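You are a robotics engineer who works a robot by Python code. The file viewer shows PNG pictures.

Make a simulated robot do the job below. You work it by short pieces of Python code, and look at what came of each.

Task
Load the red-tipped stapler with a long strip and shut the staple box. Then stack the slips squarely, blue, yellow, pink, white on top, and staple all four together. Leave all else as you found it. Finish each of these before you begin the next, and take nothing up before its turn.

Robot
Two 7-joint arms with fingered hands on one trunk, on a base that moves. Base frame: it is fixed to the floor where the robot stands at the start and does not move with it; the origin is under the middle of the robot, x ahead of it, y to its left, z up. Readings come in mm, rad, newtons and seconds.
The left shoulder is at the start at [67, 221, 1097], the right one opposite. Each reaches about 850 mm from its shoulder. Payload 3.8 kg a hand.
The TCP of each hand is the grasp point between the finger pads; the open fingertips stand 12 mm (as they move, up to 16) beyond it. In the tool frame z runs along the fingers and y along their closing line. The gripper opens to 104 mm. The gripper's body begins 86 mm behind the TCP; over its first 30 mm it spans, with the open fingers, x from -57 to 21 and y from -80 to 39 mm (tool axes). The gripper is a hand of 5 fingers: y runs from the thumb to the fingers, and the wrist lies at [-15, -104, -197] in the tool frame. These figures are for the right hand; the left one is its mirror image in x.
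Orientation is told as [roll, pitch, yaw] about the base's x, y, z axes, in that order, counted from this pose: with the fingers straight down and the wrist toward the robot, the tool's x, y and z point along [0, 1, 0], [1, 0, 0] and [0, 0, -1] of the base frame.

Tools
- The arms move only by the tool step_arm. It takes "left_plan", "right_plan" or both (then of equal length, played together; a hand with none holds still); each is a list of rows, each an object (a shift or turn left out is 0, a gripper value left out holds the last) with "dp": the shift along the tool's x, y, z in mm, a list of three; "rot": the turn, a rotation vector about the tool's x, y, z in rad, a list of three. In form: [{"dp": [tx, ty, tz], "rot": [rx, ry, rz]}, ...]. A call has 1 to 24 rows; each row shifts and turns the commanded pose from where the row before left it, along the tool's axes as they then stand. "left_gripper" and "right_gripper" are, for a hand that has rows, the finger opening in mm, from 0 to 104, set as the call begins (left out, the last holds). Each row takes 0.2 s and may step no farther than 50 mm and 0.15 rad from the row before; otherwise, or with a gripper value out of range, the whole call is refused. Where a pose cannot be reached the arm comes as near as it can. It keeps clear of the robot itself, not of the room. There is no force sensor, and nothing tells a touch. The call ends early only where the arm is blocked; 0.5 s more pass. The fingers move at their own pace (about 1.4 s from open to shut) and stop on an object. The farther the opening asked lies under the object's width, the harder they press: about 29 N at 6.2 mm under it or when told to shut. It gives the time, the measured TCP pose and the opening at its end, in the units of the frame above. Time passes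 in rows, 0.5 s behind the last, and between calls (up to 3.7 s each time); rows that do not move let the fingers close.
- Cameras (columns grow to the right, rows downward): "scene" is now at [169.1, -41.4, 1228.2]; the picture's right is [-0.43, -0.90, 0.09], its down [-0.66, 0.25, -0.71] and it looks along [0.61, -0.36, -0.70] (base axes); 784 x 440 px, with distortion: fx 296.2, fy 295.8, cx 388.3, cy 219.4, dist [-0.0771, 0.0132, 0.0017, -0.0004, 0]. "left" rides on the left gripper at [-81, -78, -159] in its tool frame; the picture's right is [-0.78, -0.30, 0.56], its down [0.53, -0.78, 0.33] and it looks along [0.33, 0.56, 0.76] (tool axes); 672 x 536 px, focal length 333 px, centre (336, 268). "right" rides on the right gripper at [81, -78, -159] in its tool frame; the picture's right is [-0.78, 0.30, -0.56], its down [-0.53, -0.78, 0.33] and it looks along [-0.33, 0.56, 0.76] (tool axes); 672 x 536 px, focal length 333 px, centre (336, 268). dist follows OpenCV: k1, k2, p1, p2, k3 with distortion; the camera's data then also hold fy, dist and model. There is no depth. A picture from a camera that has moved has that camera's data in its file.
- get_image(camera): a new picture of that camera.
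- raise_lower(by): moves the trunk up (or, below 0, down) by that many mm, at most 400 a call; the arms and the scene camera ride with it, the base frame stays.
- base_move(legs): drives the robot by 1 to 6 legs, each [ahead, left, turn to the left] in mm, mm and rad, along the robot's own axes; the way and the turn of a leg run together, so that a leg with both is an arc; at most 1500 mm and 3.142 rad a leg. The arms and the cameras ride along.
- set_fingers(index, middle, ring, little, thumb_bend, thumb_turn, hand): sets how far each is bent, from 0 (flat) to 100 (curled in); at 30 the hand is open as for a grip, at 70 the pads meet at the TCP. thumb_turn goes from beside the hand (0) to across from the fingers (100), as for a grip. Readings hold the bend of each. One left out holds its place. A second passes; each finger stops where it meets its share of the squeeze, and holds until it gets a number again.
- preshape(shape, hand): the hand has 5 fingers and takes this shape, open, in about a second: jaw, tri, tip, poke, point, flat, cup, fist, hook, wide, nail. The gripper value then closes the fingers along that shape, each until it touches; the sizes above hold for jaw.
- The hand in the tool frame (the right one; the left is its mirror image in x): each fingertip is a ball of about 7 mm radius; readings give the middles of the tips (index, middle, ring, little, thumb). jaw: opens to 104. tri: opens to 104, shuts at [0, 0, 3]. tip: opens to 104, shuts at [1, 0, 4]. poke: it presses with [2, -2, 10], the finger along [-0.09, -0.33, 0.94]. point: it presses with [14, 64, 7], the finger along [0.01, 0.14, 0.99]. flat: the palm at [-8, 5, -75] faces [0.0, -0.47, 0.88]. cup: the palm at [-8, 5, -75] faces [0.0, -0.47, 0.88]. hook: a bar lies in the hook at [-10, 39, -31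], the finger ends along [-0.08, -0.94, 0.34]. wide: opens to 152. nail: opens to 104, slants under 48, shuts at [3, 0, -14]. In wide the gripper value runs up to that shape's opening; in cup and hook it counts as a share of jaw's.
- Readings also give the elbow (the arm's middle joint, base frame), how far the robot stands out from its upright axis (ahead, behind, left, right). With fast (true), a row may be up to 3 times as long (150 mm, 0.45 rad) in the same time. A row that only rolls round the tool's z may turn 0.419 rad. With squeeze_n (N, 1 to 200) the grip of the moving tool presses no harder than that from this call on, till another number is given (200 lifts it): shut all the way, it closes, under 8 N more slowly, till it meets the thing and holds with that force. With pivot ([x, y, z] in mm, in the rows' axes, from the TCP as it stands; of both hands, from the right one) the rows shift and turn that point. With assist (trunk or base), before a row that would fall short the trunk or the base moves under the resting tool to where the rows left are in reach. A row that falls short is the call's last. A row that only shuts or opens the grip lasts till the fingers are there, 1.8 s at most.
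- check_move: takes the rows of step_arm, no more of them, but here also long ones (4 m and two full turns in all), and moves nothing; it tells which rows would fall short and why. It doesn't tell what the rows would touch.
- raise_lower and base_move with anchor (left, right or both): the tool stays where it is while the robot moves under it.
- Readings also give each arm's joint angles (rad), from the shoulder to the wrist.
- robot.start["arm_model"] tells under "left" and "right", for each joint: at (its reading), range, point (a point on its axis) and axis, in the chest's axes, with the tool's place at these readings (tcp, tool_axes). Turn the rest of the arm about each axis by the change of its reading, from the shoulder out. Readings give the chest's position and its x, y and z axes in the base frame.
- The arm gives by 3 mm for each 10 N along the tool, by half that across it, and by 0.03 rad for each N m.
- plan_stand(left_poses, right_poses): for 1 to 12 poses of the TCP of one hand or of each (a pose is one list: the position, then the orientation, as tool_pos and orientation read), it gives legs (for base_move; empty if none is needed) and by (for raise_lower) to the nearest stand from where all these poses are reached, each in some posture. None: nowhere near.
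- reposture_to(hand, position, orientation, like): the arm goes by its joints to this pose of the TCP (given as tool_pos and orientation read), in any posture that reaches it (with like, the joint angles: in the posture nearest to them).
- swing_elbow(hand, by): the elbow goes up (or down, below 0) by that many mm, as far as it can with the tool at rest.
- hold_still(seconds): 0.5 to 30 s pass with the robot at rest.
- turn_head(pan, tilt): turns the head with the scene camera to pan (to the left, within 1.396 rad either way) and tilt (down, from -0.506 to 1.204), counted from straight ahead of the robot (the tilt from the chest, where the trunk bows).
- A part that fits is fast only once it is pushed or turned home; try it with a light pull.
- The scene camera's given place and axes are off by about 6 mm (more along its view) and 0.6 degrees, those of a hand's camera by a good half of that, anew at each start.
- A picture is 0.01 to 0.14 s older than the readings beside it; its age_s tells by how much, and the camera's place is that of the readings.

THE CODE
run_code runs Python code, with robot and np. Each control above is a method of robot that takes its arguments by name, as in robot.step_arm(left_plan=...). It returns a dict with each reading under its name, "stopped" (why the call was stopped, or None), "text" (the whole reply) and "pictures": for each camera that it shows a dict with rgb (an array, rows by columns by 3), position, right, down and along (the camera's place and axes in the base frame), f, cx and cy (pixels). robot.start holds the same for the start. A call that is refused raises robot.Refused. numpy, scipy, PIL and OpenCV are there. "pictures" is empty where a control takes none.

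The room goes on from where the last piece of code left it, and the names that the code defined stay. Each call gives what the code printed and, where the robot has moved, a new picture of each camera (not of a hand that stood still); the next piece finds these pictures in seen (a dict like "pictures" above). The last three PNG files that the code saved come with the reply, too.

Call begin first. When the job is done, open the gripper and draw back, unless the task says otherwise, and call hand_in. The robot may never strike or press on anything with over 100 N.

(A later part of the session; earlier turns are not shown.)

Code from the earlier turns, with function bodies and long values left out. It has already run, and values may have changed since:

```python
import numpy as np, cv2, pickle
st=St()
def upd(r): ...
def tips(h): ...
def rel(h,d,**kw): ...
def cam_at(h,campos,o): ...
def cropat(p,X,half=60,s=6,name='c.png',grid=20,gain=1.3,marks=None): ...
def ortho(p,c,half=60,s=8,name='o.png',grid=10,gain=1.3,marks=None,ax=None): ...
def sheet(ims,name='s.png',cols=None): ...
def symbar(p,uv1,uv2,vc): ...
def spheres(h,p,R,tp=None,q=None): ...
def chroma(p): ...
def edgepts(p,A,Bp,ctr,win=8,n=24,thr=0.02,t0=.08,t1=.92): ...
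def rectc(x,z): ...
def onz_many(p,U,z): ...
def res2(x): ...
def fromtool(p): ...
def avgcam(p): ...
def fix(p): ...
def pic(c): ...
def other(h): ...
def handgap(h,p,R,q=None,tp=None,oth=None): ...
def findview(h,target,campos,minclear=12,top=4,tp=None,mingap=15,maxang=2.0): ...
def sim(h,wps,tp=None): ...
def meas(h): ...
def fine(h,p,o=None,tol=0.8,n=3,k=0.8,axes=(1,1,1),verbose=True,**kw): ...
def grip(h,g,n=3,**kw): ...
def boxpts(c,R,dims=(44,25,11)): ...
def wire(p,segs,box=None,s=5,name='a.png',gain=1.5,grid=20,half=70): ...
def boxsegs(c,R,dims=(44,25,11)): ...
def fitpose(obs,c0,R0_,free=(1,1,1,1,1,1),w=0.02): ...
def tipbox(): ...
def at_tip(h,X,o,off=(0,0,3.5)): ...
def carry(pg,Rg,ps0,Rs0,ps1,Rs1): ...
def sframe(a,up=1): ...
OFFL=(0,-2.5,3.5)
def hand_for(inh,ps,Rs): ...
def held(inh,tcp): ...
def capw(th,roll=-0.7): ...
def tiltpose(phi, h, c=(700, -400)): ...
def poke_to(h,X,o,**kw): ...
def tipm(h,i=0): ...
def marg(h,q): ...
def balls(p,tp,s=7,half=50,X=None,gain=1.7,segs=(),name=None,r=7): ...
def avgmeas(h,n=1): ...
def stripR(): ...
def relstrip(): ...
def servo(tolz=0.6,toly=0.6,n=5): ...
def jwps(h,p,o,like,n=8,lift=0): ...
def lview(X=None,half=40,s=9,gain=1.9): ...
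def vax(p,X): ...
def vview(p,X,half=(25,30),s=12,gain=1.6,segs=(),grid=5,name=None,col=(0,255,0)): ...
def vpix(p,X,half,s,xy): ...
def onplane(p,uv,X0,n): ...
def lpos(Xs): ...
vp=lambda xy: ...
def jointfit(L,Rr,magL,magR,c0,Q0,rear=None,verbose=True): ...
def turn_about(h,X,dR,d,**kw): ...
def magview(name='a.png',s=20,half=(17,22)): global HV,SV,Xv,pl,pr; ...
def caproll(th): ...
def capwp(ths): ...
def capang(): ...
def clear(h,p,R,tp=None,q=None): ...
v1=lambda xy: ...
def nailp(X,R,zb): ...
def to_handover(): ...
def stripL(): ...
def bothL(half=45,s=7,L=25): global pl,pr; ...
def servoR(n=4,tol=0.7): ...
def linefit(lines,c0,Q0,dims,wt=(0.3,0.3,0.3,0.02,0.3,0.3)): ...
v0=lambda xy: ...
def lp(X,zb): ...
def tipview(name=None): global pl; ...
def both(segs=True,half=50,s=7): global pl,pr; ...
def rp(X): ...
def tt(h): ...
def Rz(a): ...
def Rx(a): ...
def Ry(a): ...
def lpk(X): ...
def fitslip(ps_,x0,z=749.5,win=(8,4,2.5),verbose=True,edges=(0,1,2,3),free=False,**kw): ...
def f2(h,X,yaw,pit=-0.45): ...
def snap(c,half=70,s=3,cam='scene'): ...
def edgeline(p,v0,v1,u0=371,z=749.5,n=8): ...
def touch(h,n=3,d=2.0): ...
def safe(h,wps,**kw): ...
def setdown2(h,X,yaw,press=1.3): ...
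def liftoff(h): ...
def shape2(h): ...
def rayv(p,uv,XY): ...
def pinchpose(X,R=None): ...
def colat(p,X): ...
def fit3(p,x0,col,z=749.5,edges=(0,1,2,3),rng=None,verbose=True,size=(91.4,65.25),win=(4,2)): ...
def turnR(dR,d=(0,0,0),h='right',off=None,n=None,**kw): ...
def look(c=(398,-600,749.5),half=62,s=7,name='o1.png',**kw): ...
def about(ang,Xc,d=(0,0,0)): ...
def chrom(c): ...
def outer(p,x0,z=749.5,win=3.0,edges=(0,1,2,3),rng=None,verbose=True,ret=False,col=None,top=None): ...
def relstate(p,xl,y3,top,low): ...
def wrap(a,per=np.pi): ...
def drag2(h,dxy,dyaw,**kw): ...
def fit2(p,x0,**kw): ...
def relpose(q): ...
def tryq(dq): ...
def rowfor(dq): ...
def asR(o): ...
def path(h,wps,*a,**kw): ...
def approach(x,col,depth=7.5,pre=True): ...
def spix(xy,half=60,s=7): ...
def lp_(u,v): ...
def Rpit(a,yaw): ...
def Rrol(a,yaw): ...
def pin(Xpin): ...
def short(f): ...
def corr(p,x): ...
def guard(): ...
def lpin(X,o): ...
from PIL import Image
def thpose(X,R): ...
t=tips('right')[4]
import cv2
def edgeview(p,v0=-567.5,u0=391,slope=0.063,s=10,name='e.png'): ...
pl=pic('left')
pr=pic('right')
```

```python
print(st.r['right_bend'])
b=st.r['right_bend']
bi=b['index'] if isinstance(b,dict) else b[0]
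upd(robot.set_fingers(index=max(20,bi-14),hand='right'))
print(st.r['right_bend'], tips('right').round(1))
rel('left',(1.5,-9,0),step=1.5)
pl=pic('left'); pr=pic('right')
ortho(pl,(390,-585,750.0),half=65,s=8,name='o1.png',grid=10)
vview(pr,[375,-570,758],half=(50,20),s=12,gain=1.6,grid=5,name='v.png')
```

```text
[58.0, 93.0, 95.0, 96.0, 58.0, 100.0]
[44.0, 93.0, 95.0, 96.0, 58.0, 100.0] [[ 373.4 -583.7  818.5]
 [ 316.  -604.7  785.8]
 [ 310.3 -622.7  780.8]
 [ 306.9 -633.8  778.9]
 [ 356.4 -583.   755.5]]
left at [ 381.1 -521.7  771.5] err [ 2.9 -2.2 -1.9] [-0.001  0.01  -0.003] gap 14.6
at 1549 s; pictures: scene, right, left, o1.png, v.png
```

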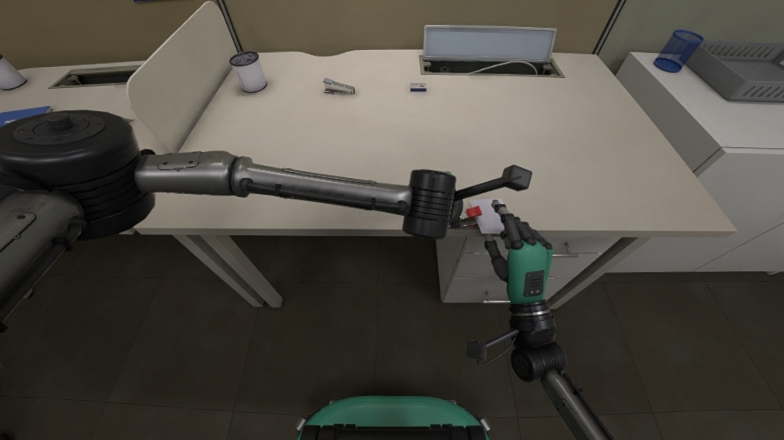

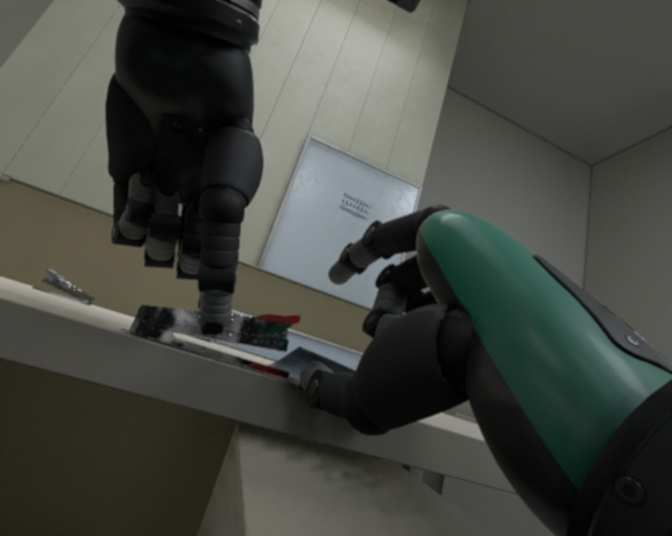

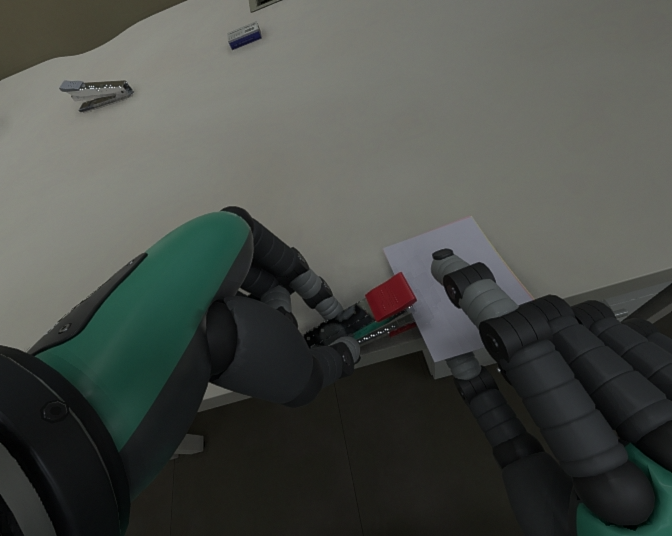

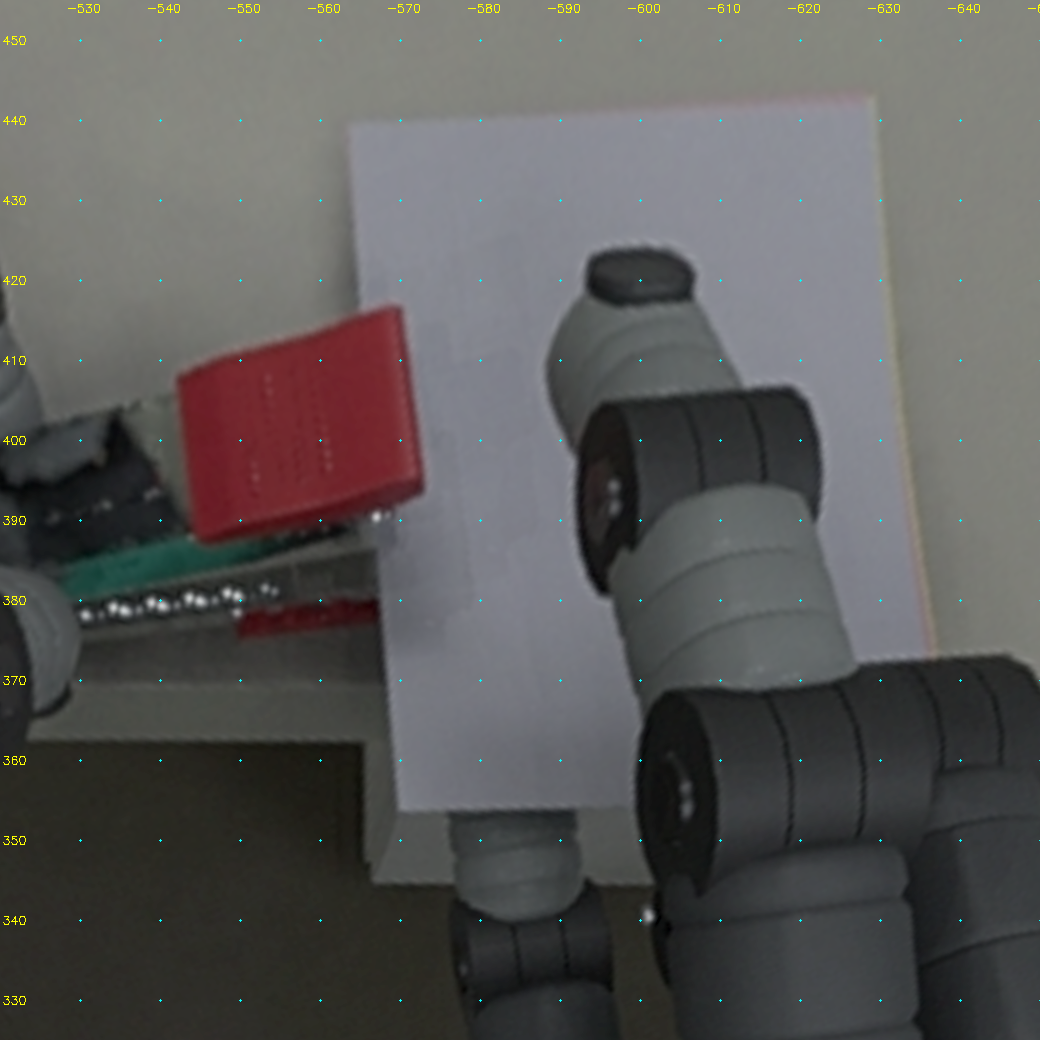

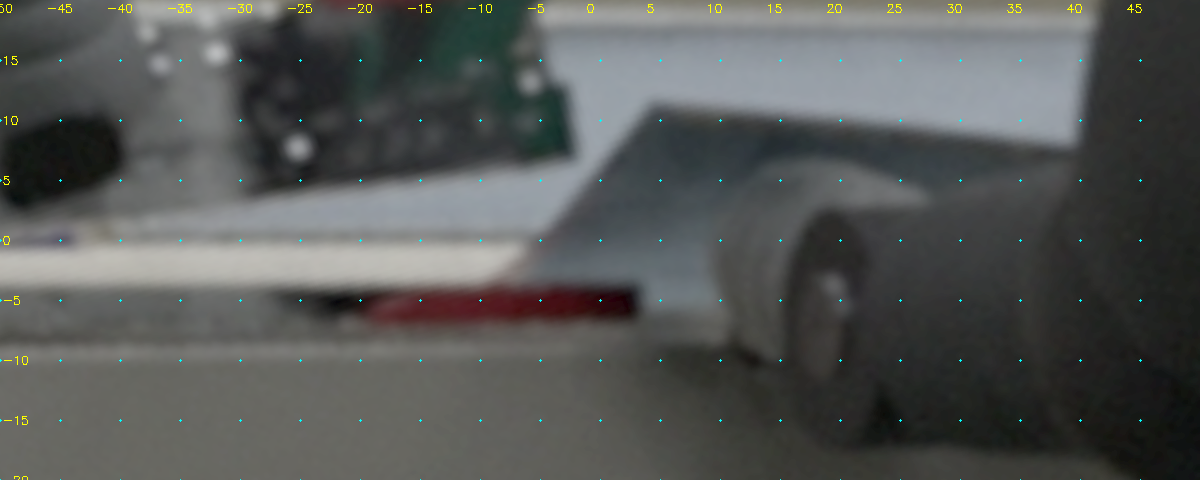

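```python
rel('left',(0,-7,0),step=1.2)
pr=pic('right')
vview(pr,[375,-570,758],half=(50,20),s=12,gain=1.6,grid=5,name='v0.png')
rel('left',(0,-7,0),step=1.2)
pl=pic('left'); pr=pic('right')
ortho(pl,(390,-585,750.0),half=65,s=8,name='o1.png',grid=10)
vview(pr,[375,-570,758],half=(50,20),s=12,gain=1.6,grid=5,name='v.png')
```

```text
left at [ 379.6 -528.7  771.3] err [ 1.3 -2.2 -2.1] [-0.001  0.008 -0.001] gap 14.7
left at [ 380.3 -535.9  772. ] err [ 2.  -2.4 -1.4] [-0.001  0.008 -0.001] gap 14.7
at 1552 s; pictures: scene, left, v0.png, o1.png, v.png
```

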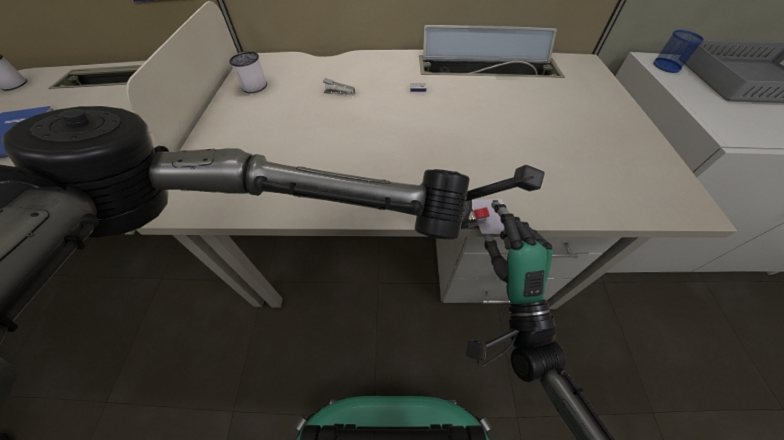

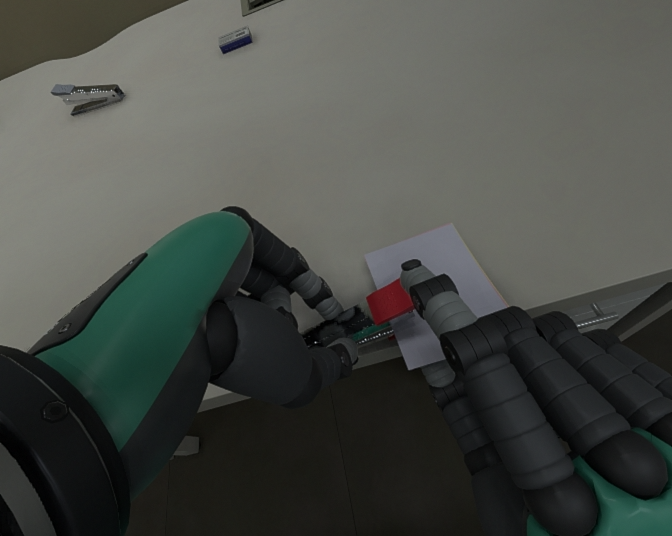

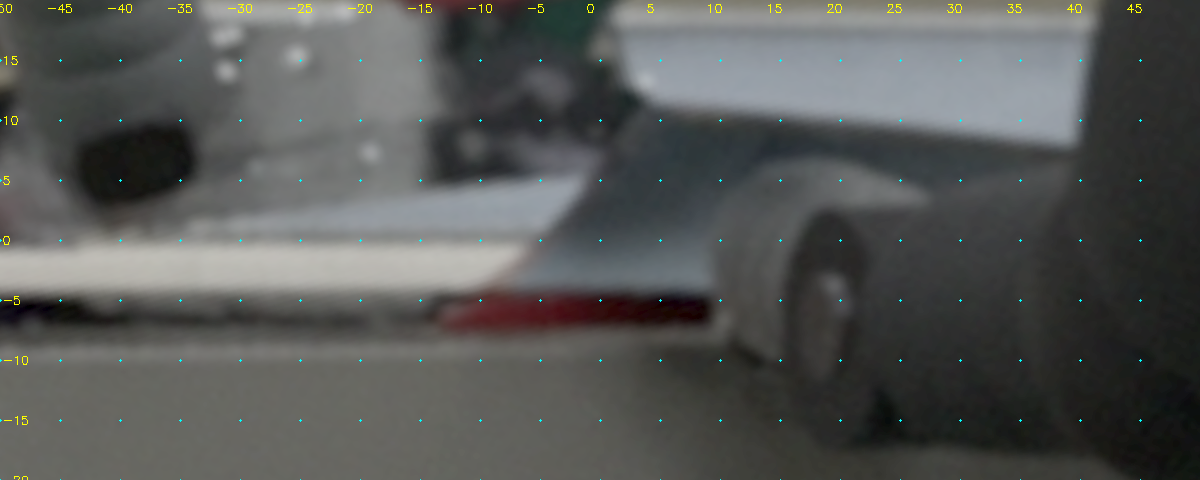

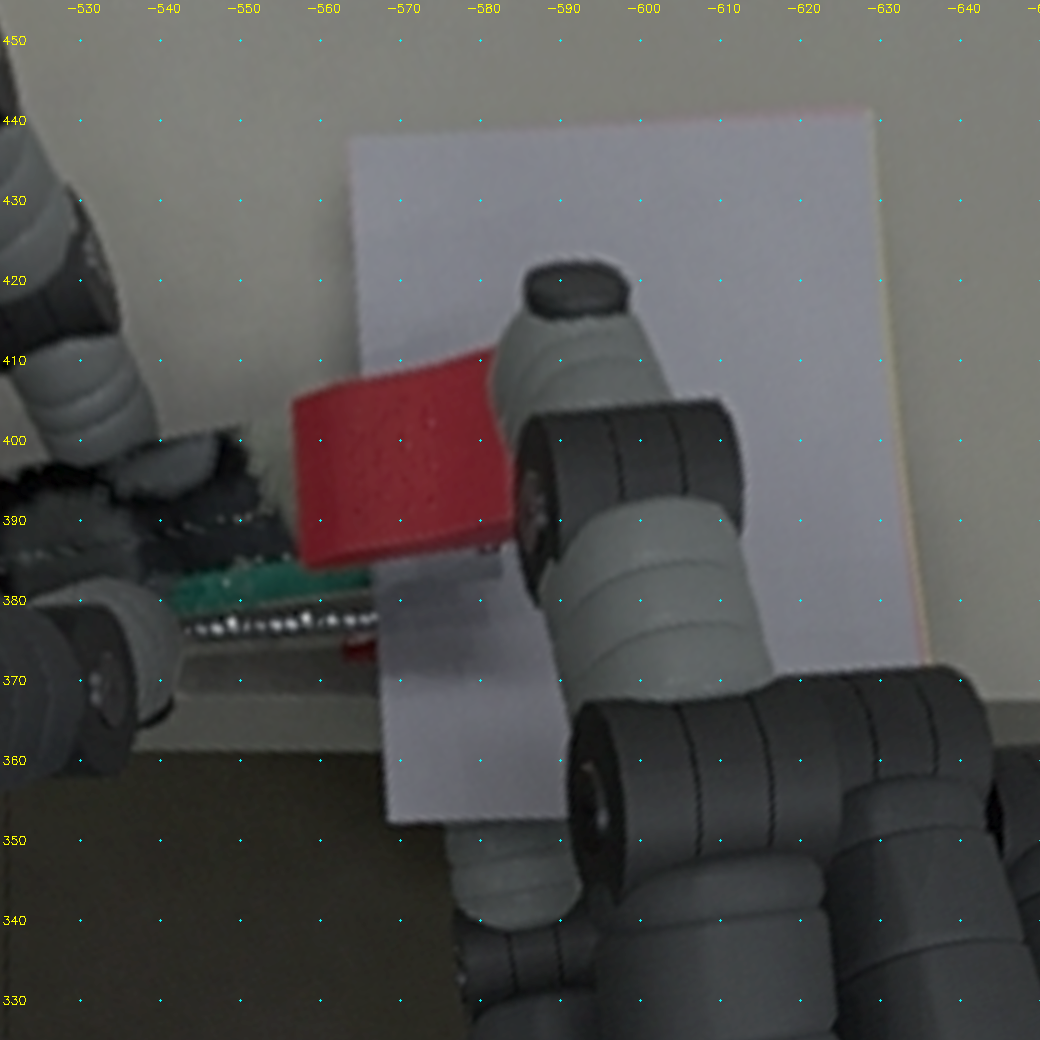

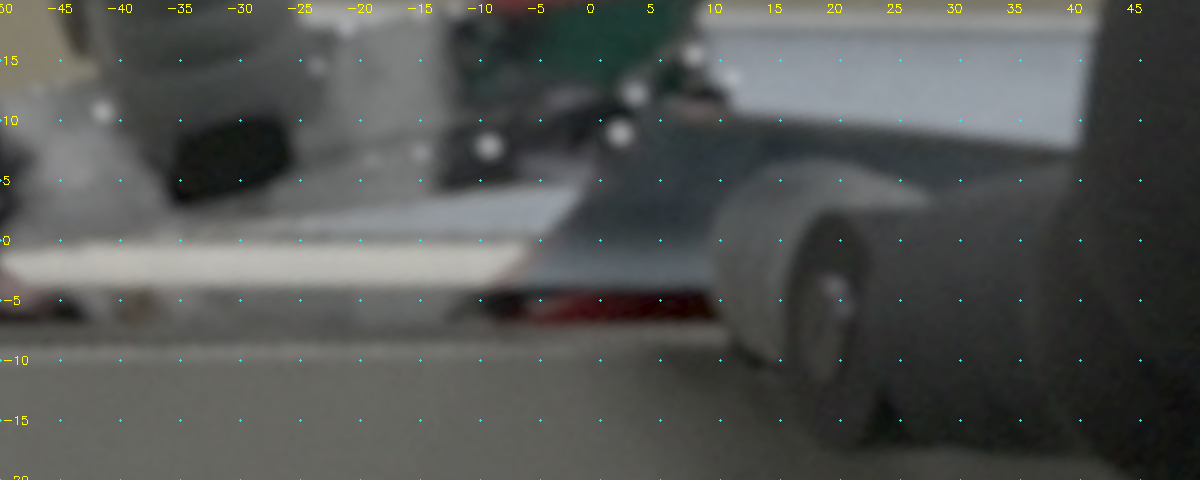

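```python
rel('left',(8,0.4,-0.4),step=1.2)
pl=pic('left')
ortho(pl,(395,-585,750.0),half=65,s=7,name='o0.png',grid=10)
rel('left',(8,0.4,0),step=1.2)
pl=pic('left'); pr=pic('right')
ortho(pl,(395,-585,750.0),half=65,s=7,name='o1.png',grid=10)
vview(pr,[390,-570,758],half=(50,20),s=12,gain=1.6,grid=5,name='v.png')
```

```text
left at [ 389.3 -535.4  770.9] err [ 3.  -2.3 -2.1] [-0.001  0.01  -0.001] gap 14.7
left at [ 396.  -535.7  770.8] err [ 1.7 -3.  -2.2] [-0.001  0.01  -0.001] gap 14.1
at 1555 s; pictures: scene, left, o0.png, o1.png, v.png
```

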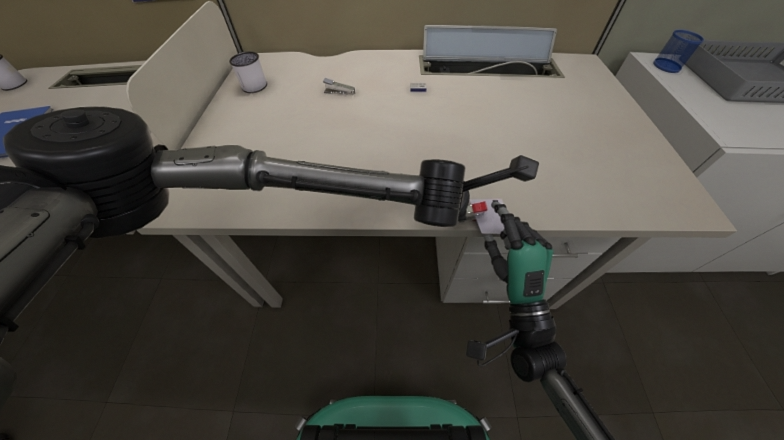

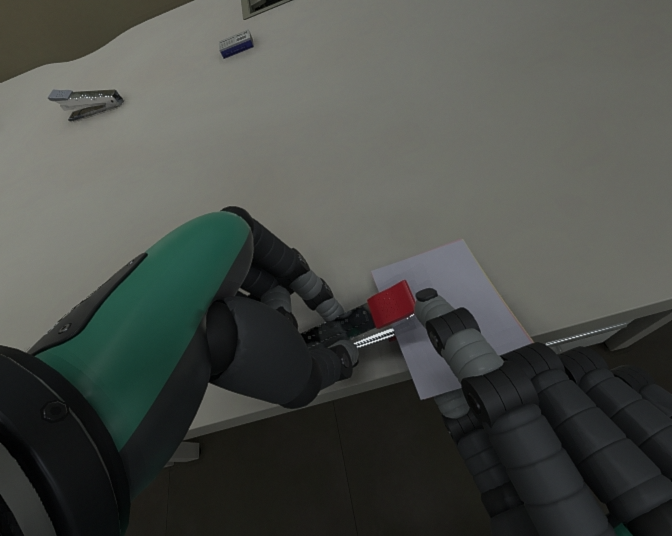

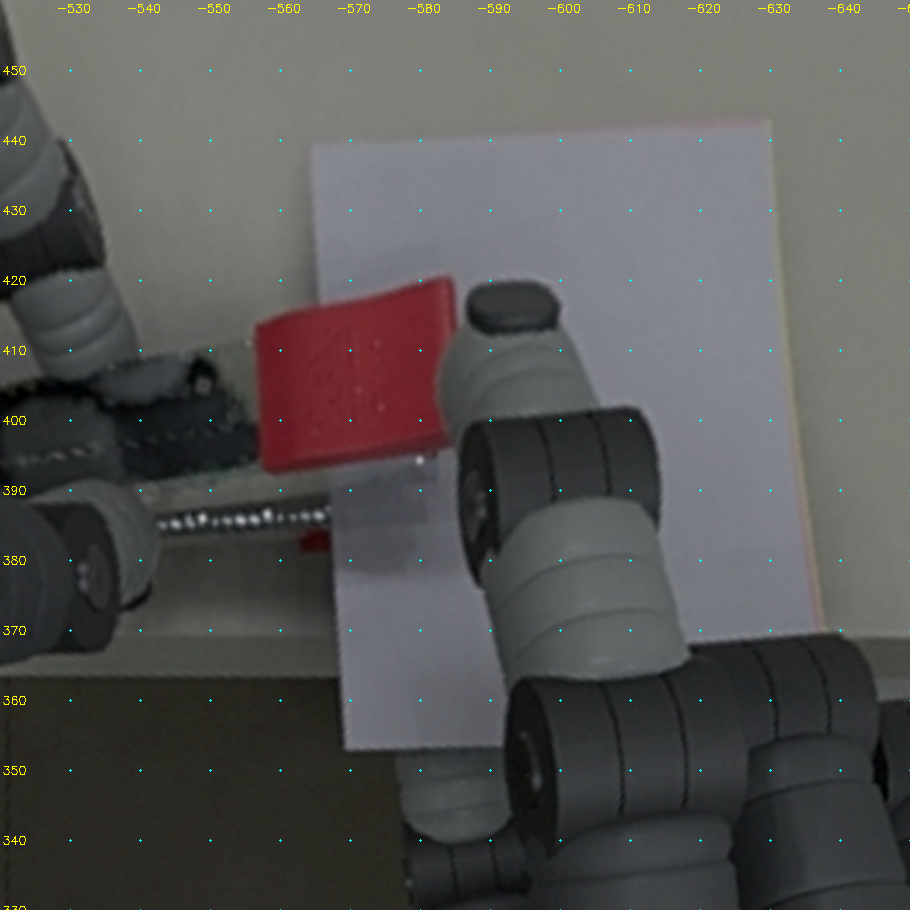

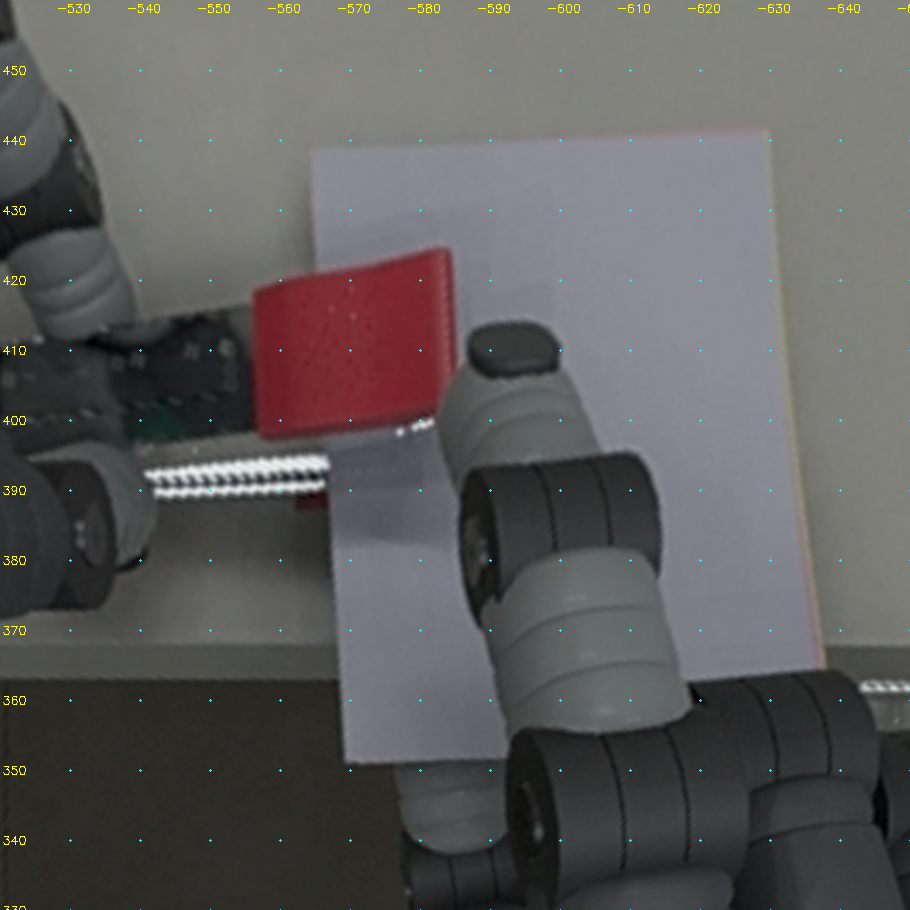

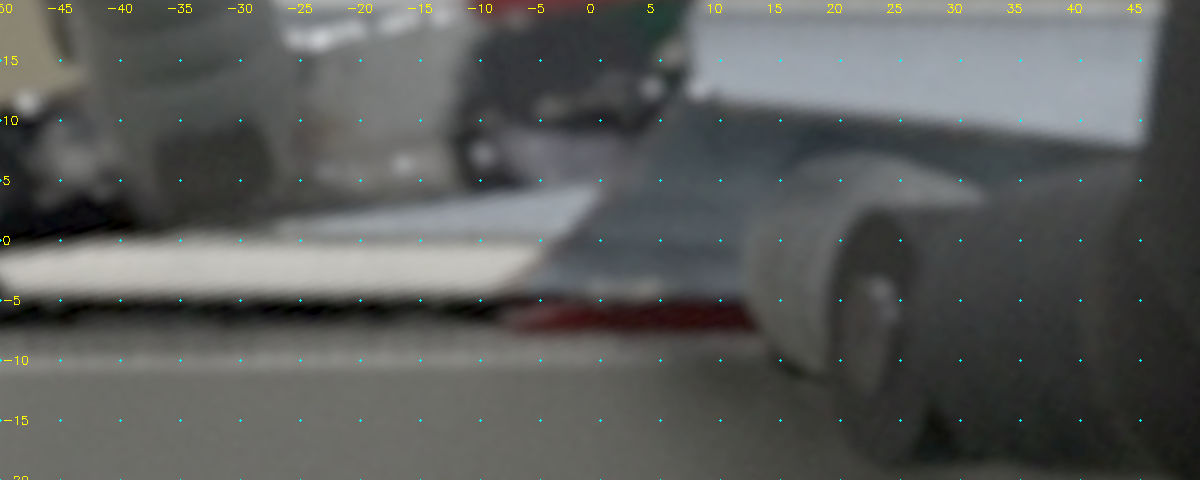

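```python
rel('left',(12,0.6,0),step=1.2)
pl=pic('left')
ortho(pl,(400,-585,750.0),half=65,s=7,name='o0.png',grid=10)
rel('left',(11,0.6,0),step=1.2)
pl=pic('left'); pr=pic('right')
ortho(pl,(400,-585,750.0),half=65,s=7,name='o1.png',grid=10)
vview(pr,[410,-570,758],half=(50,20),s=12,gain=1.6,grid=5,name='v.png')
```

```text
left at [ 408.8 -533.6  771.2] err [ 2.5 -1.5 -1.8] [-0.001  0.01  -0.001] gap 14.2
left at [ 419.1 -533.8  773.3] err [ 1.9 -2.3  0.3] [-0.001  0.008 -0.001] gap 14.2
at 1560 s; pictures: scene, left, o0.png, o1.png, v.png
```

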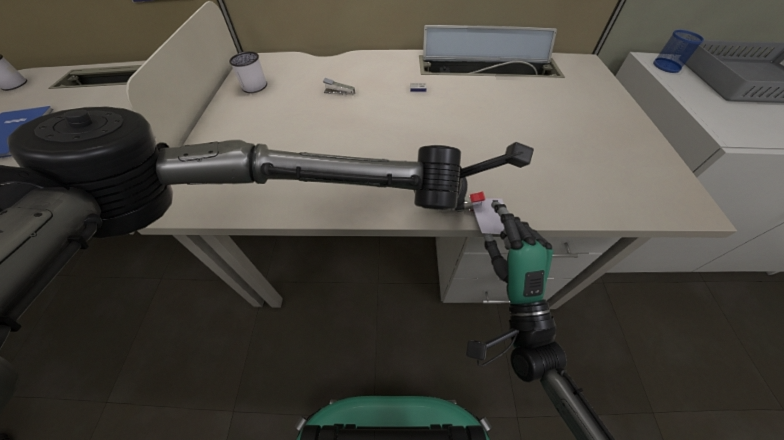

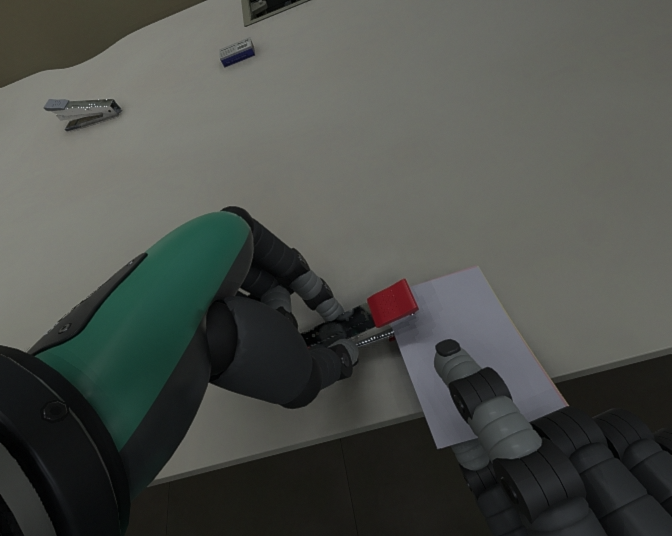

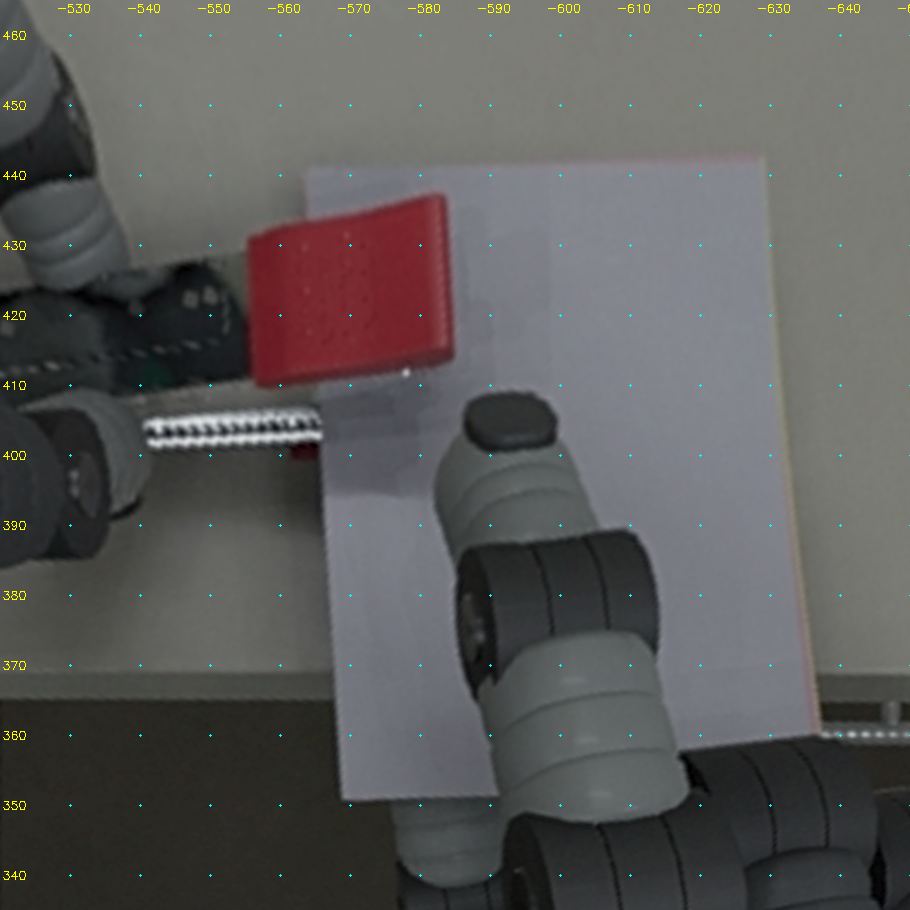

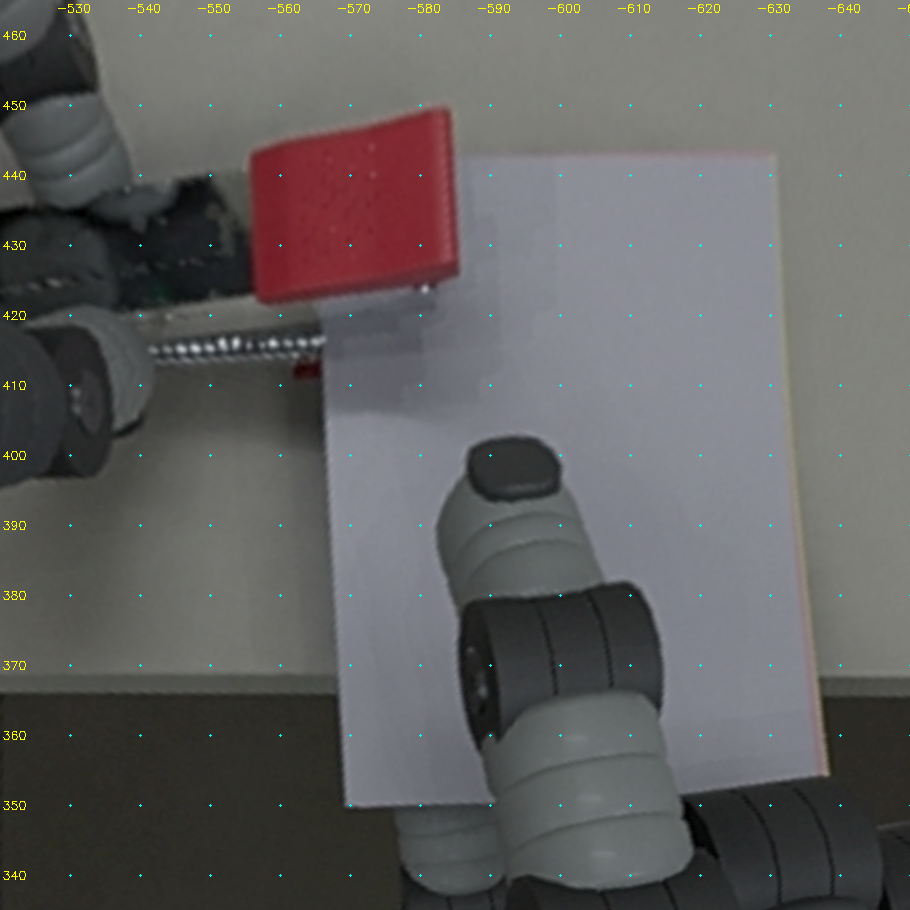

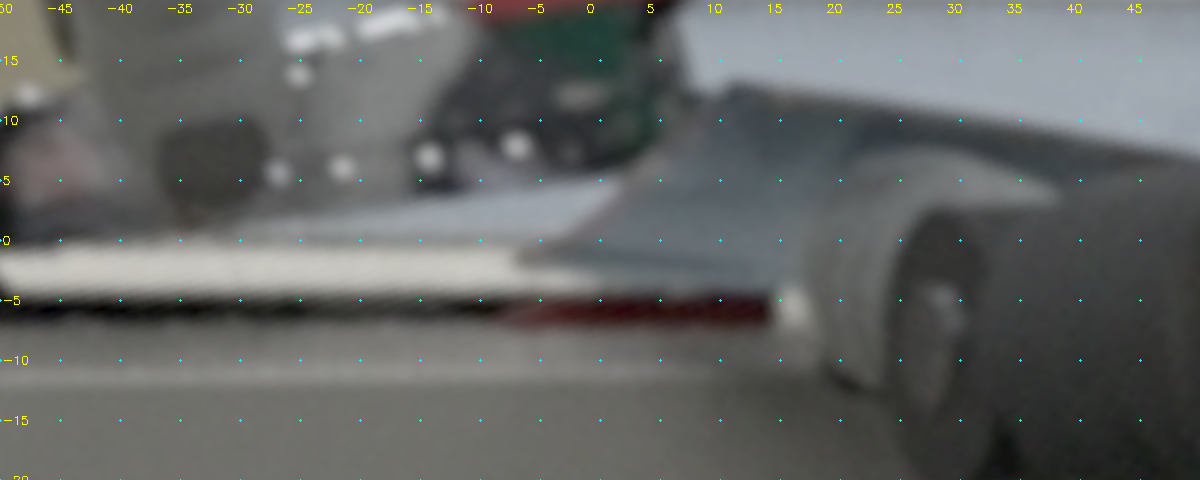

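```python
rel('left',(0,0,-1.2),step=0.6)
rel('right',(-1,0,-14),step=0.8)
rel('right',(0,0,-9),step=1.5)
print(tips('right')[4].round(1))
rel('right',(-35,0,0),step=5)
pl=pic('left')
ortho(pl,(400,-585,750.0),half=65,s=8,name='o1.png',grid=10)
```

```text
left at [ 420.8 -535.4  770.9] err [ 3.5 -3.9 -0.9] [-0.001  0.008 -0.001] gap 13.4
right at [ 357.5 -585.7  764.9] err [-0.1  0.2  0.3] [ 0.002  0.003 -0.008] gap 49.5
right at [ 357.9 -586.1  756.8] err [ 0.3 -0.2  1.2] [ 0.002  0.003 -0.008] gap 49.5
[ 354.3 -583.2  733.6]
right at [ 324.3 -585.5  755.9] err [1.7 0.4 0.3] [ 0.001  0.003 -0.01 ] gap 49.5
at 1568 s; pictures: scene, right, o1.png
```

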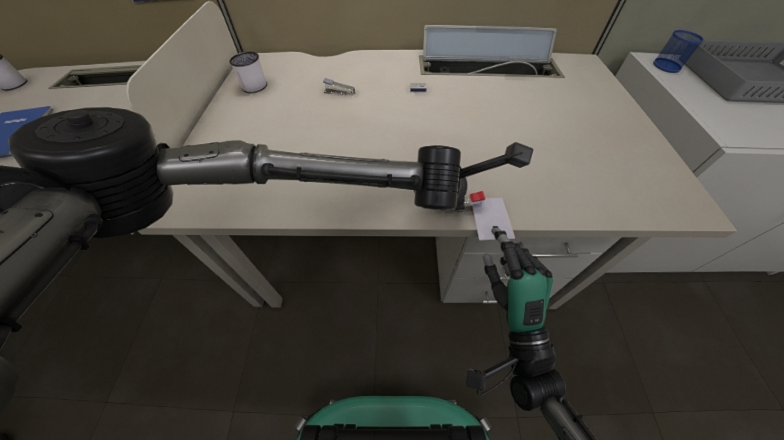

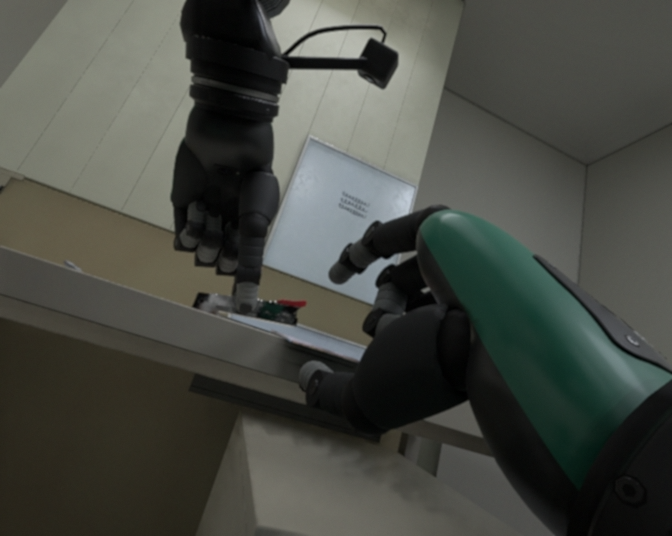

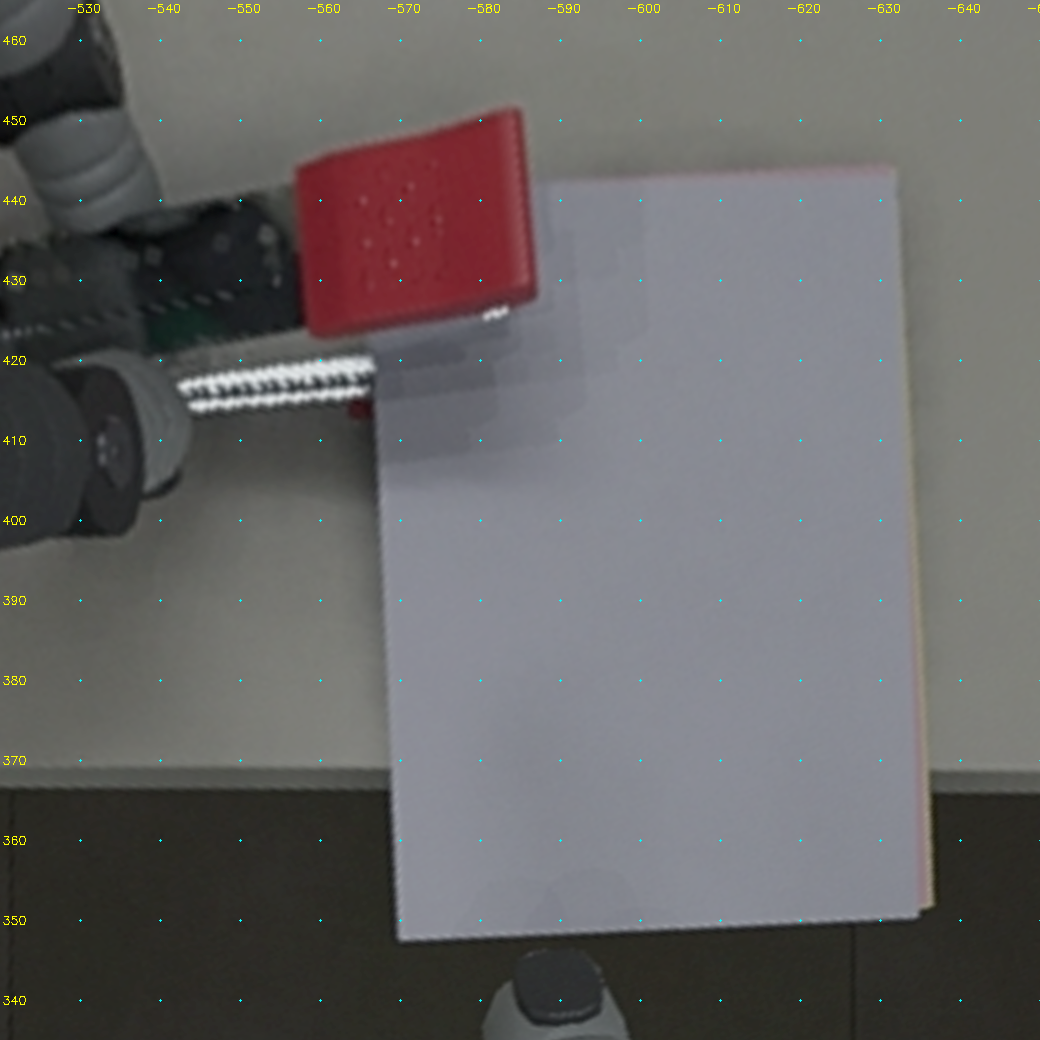

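```python
grip('left',20,n=3,squeeze_n=5)
grip('left',34,n=3,squeeze_n=5)
pl=pic('left')
ortho(pl,(400,-585,750.0),half=65,s=8,name='o1.png',grid=10)
rel('left',(0,0,12),step=3)
rel('left',(0,0,60),step=12)
rel('right',(-15,0,24),step=6)
pl=pic('left'); pr=pic('right')
print(pr['position'])
vview(pr,[420,-550,775],half=(65,35),s=9,gain=1.6,grid=5,name='v.png')
ortho(pl,(410,-565,750.0),half=80,s=7,name='o2.png',grid=10)
```

```text
left gap 20.7 idx [0.0, 16.9, 3.1] thumb [-0.2, -17.4, 2.4] pos [ 420.7 -535.3  770. ]
left gap 33.6 idx [0.8, 24.6, 4.3] thumb [0.0, -25.0, 2.5] pos [ 420.7 -535.3  770. ]
left at [ 421.  -534.   784.1] err [ 3.7 -2.5  0.3] [-0.001  0.008 -0.001] gap 33.6
left at [ 419.6 -533.6  842.8] err [ 2.4 -2.1 -1. ] [-0.001  0.01  -0.001] gap 33.6
right at [ 310.  -585.8  780. ] err [2.4 0.1 0.4] [ 0.002  0.005 -0.007] gap 49.5
[ 129.362 -538.261  761.424]
at 1576 s; pictures: scene, right, left, o1.png, v.png, o2.png
```

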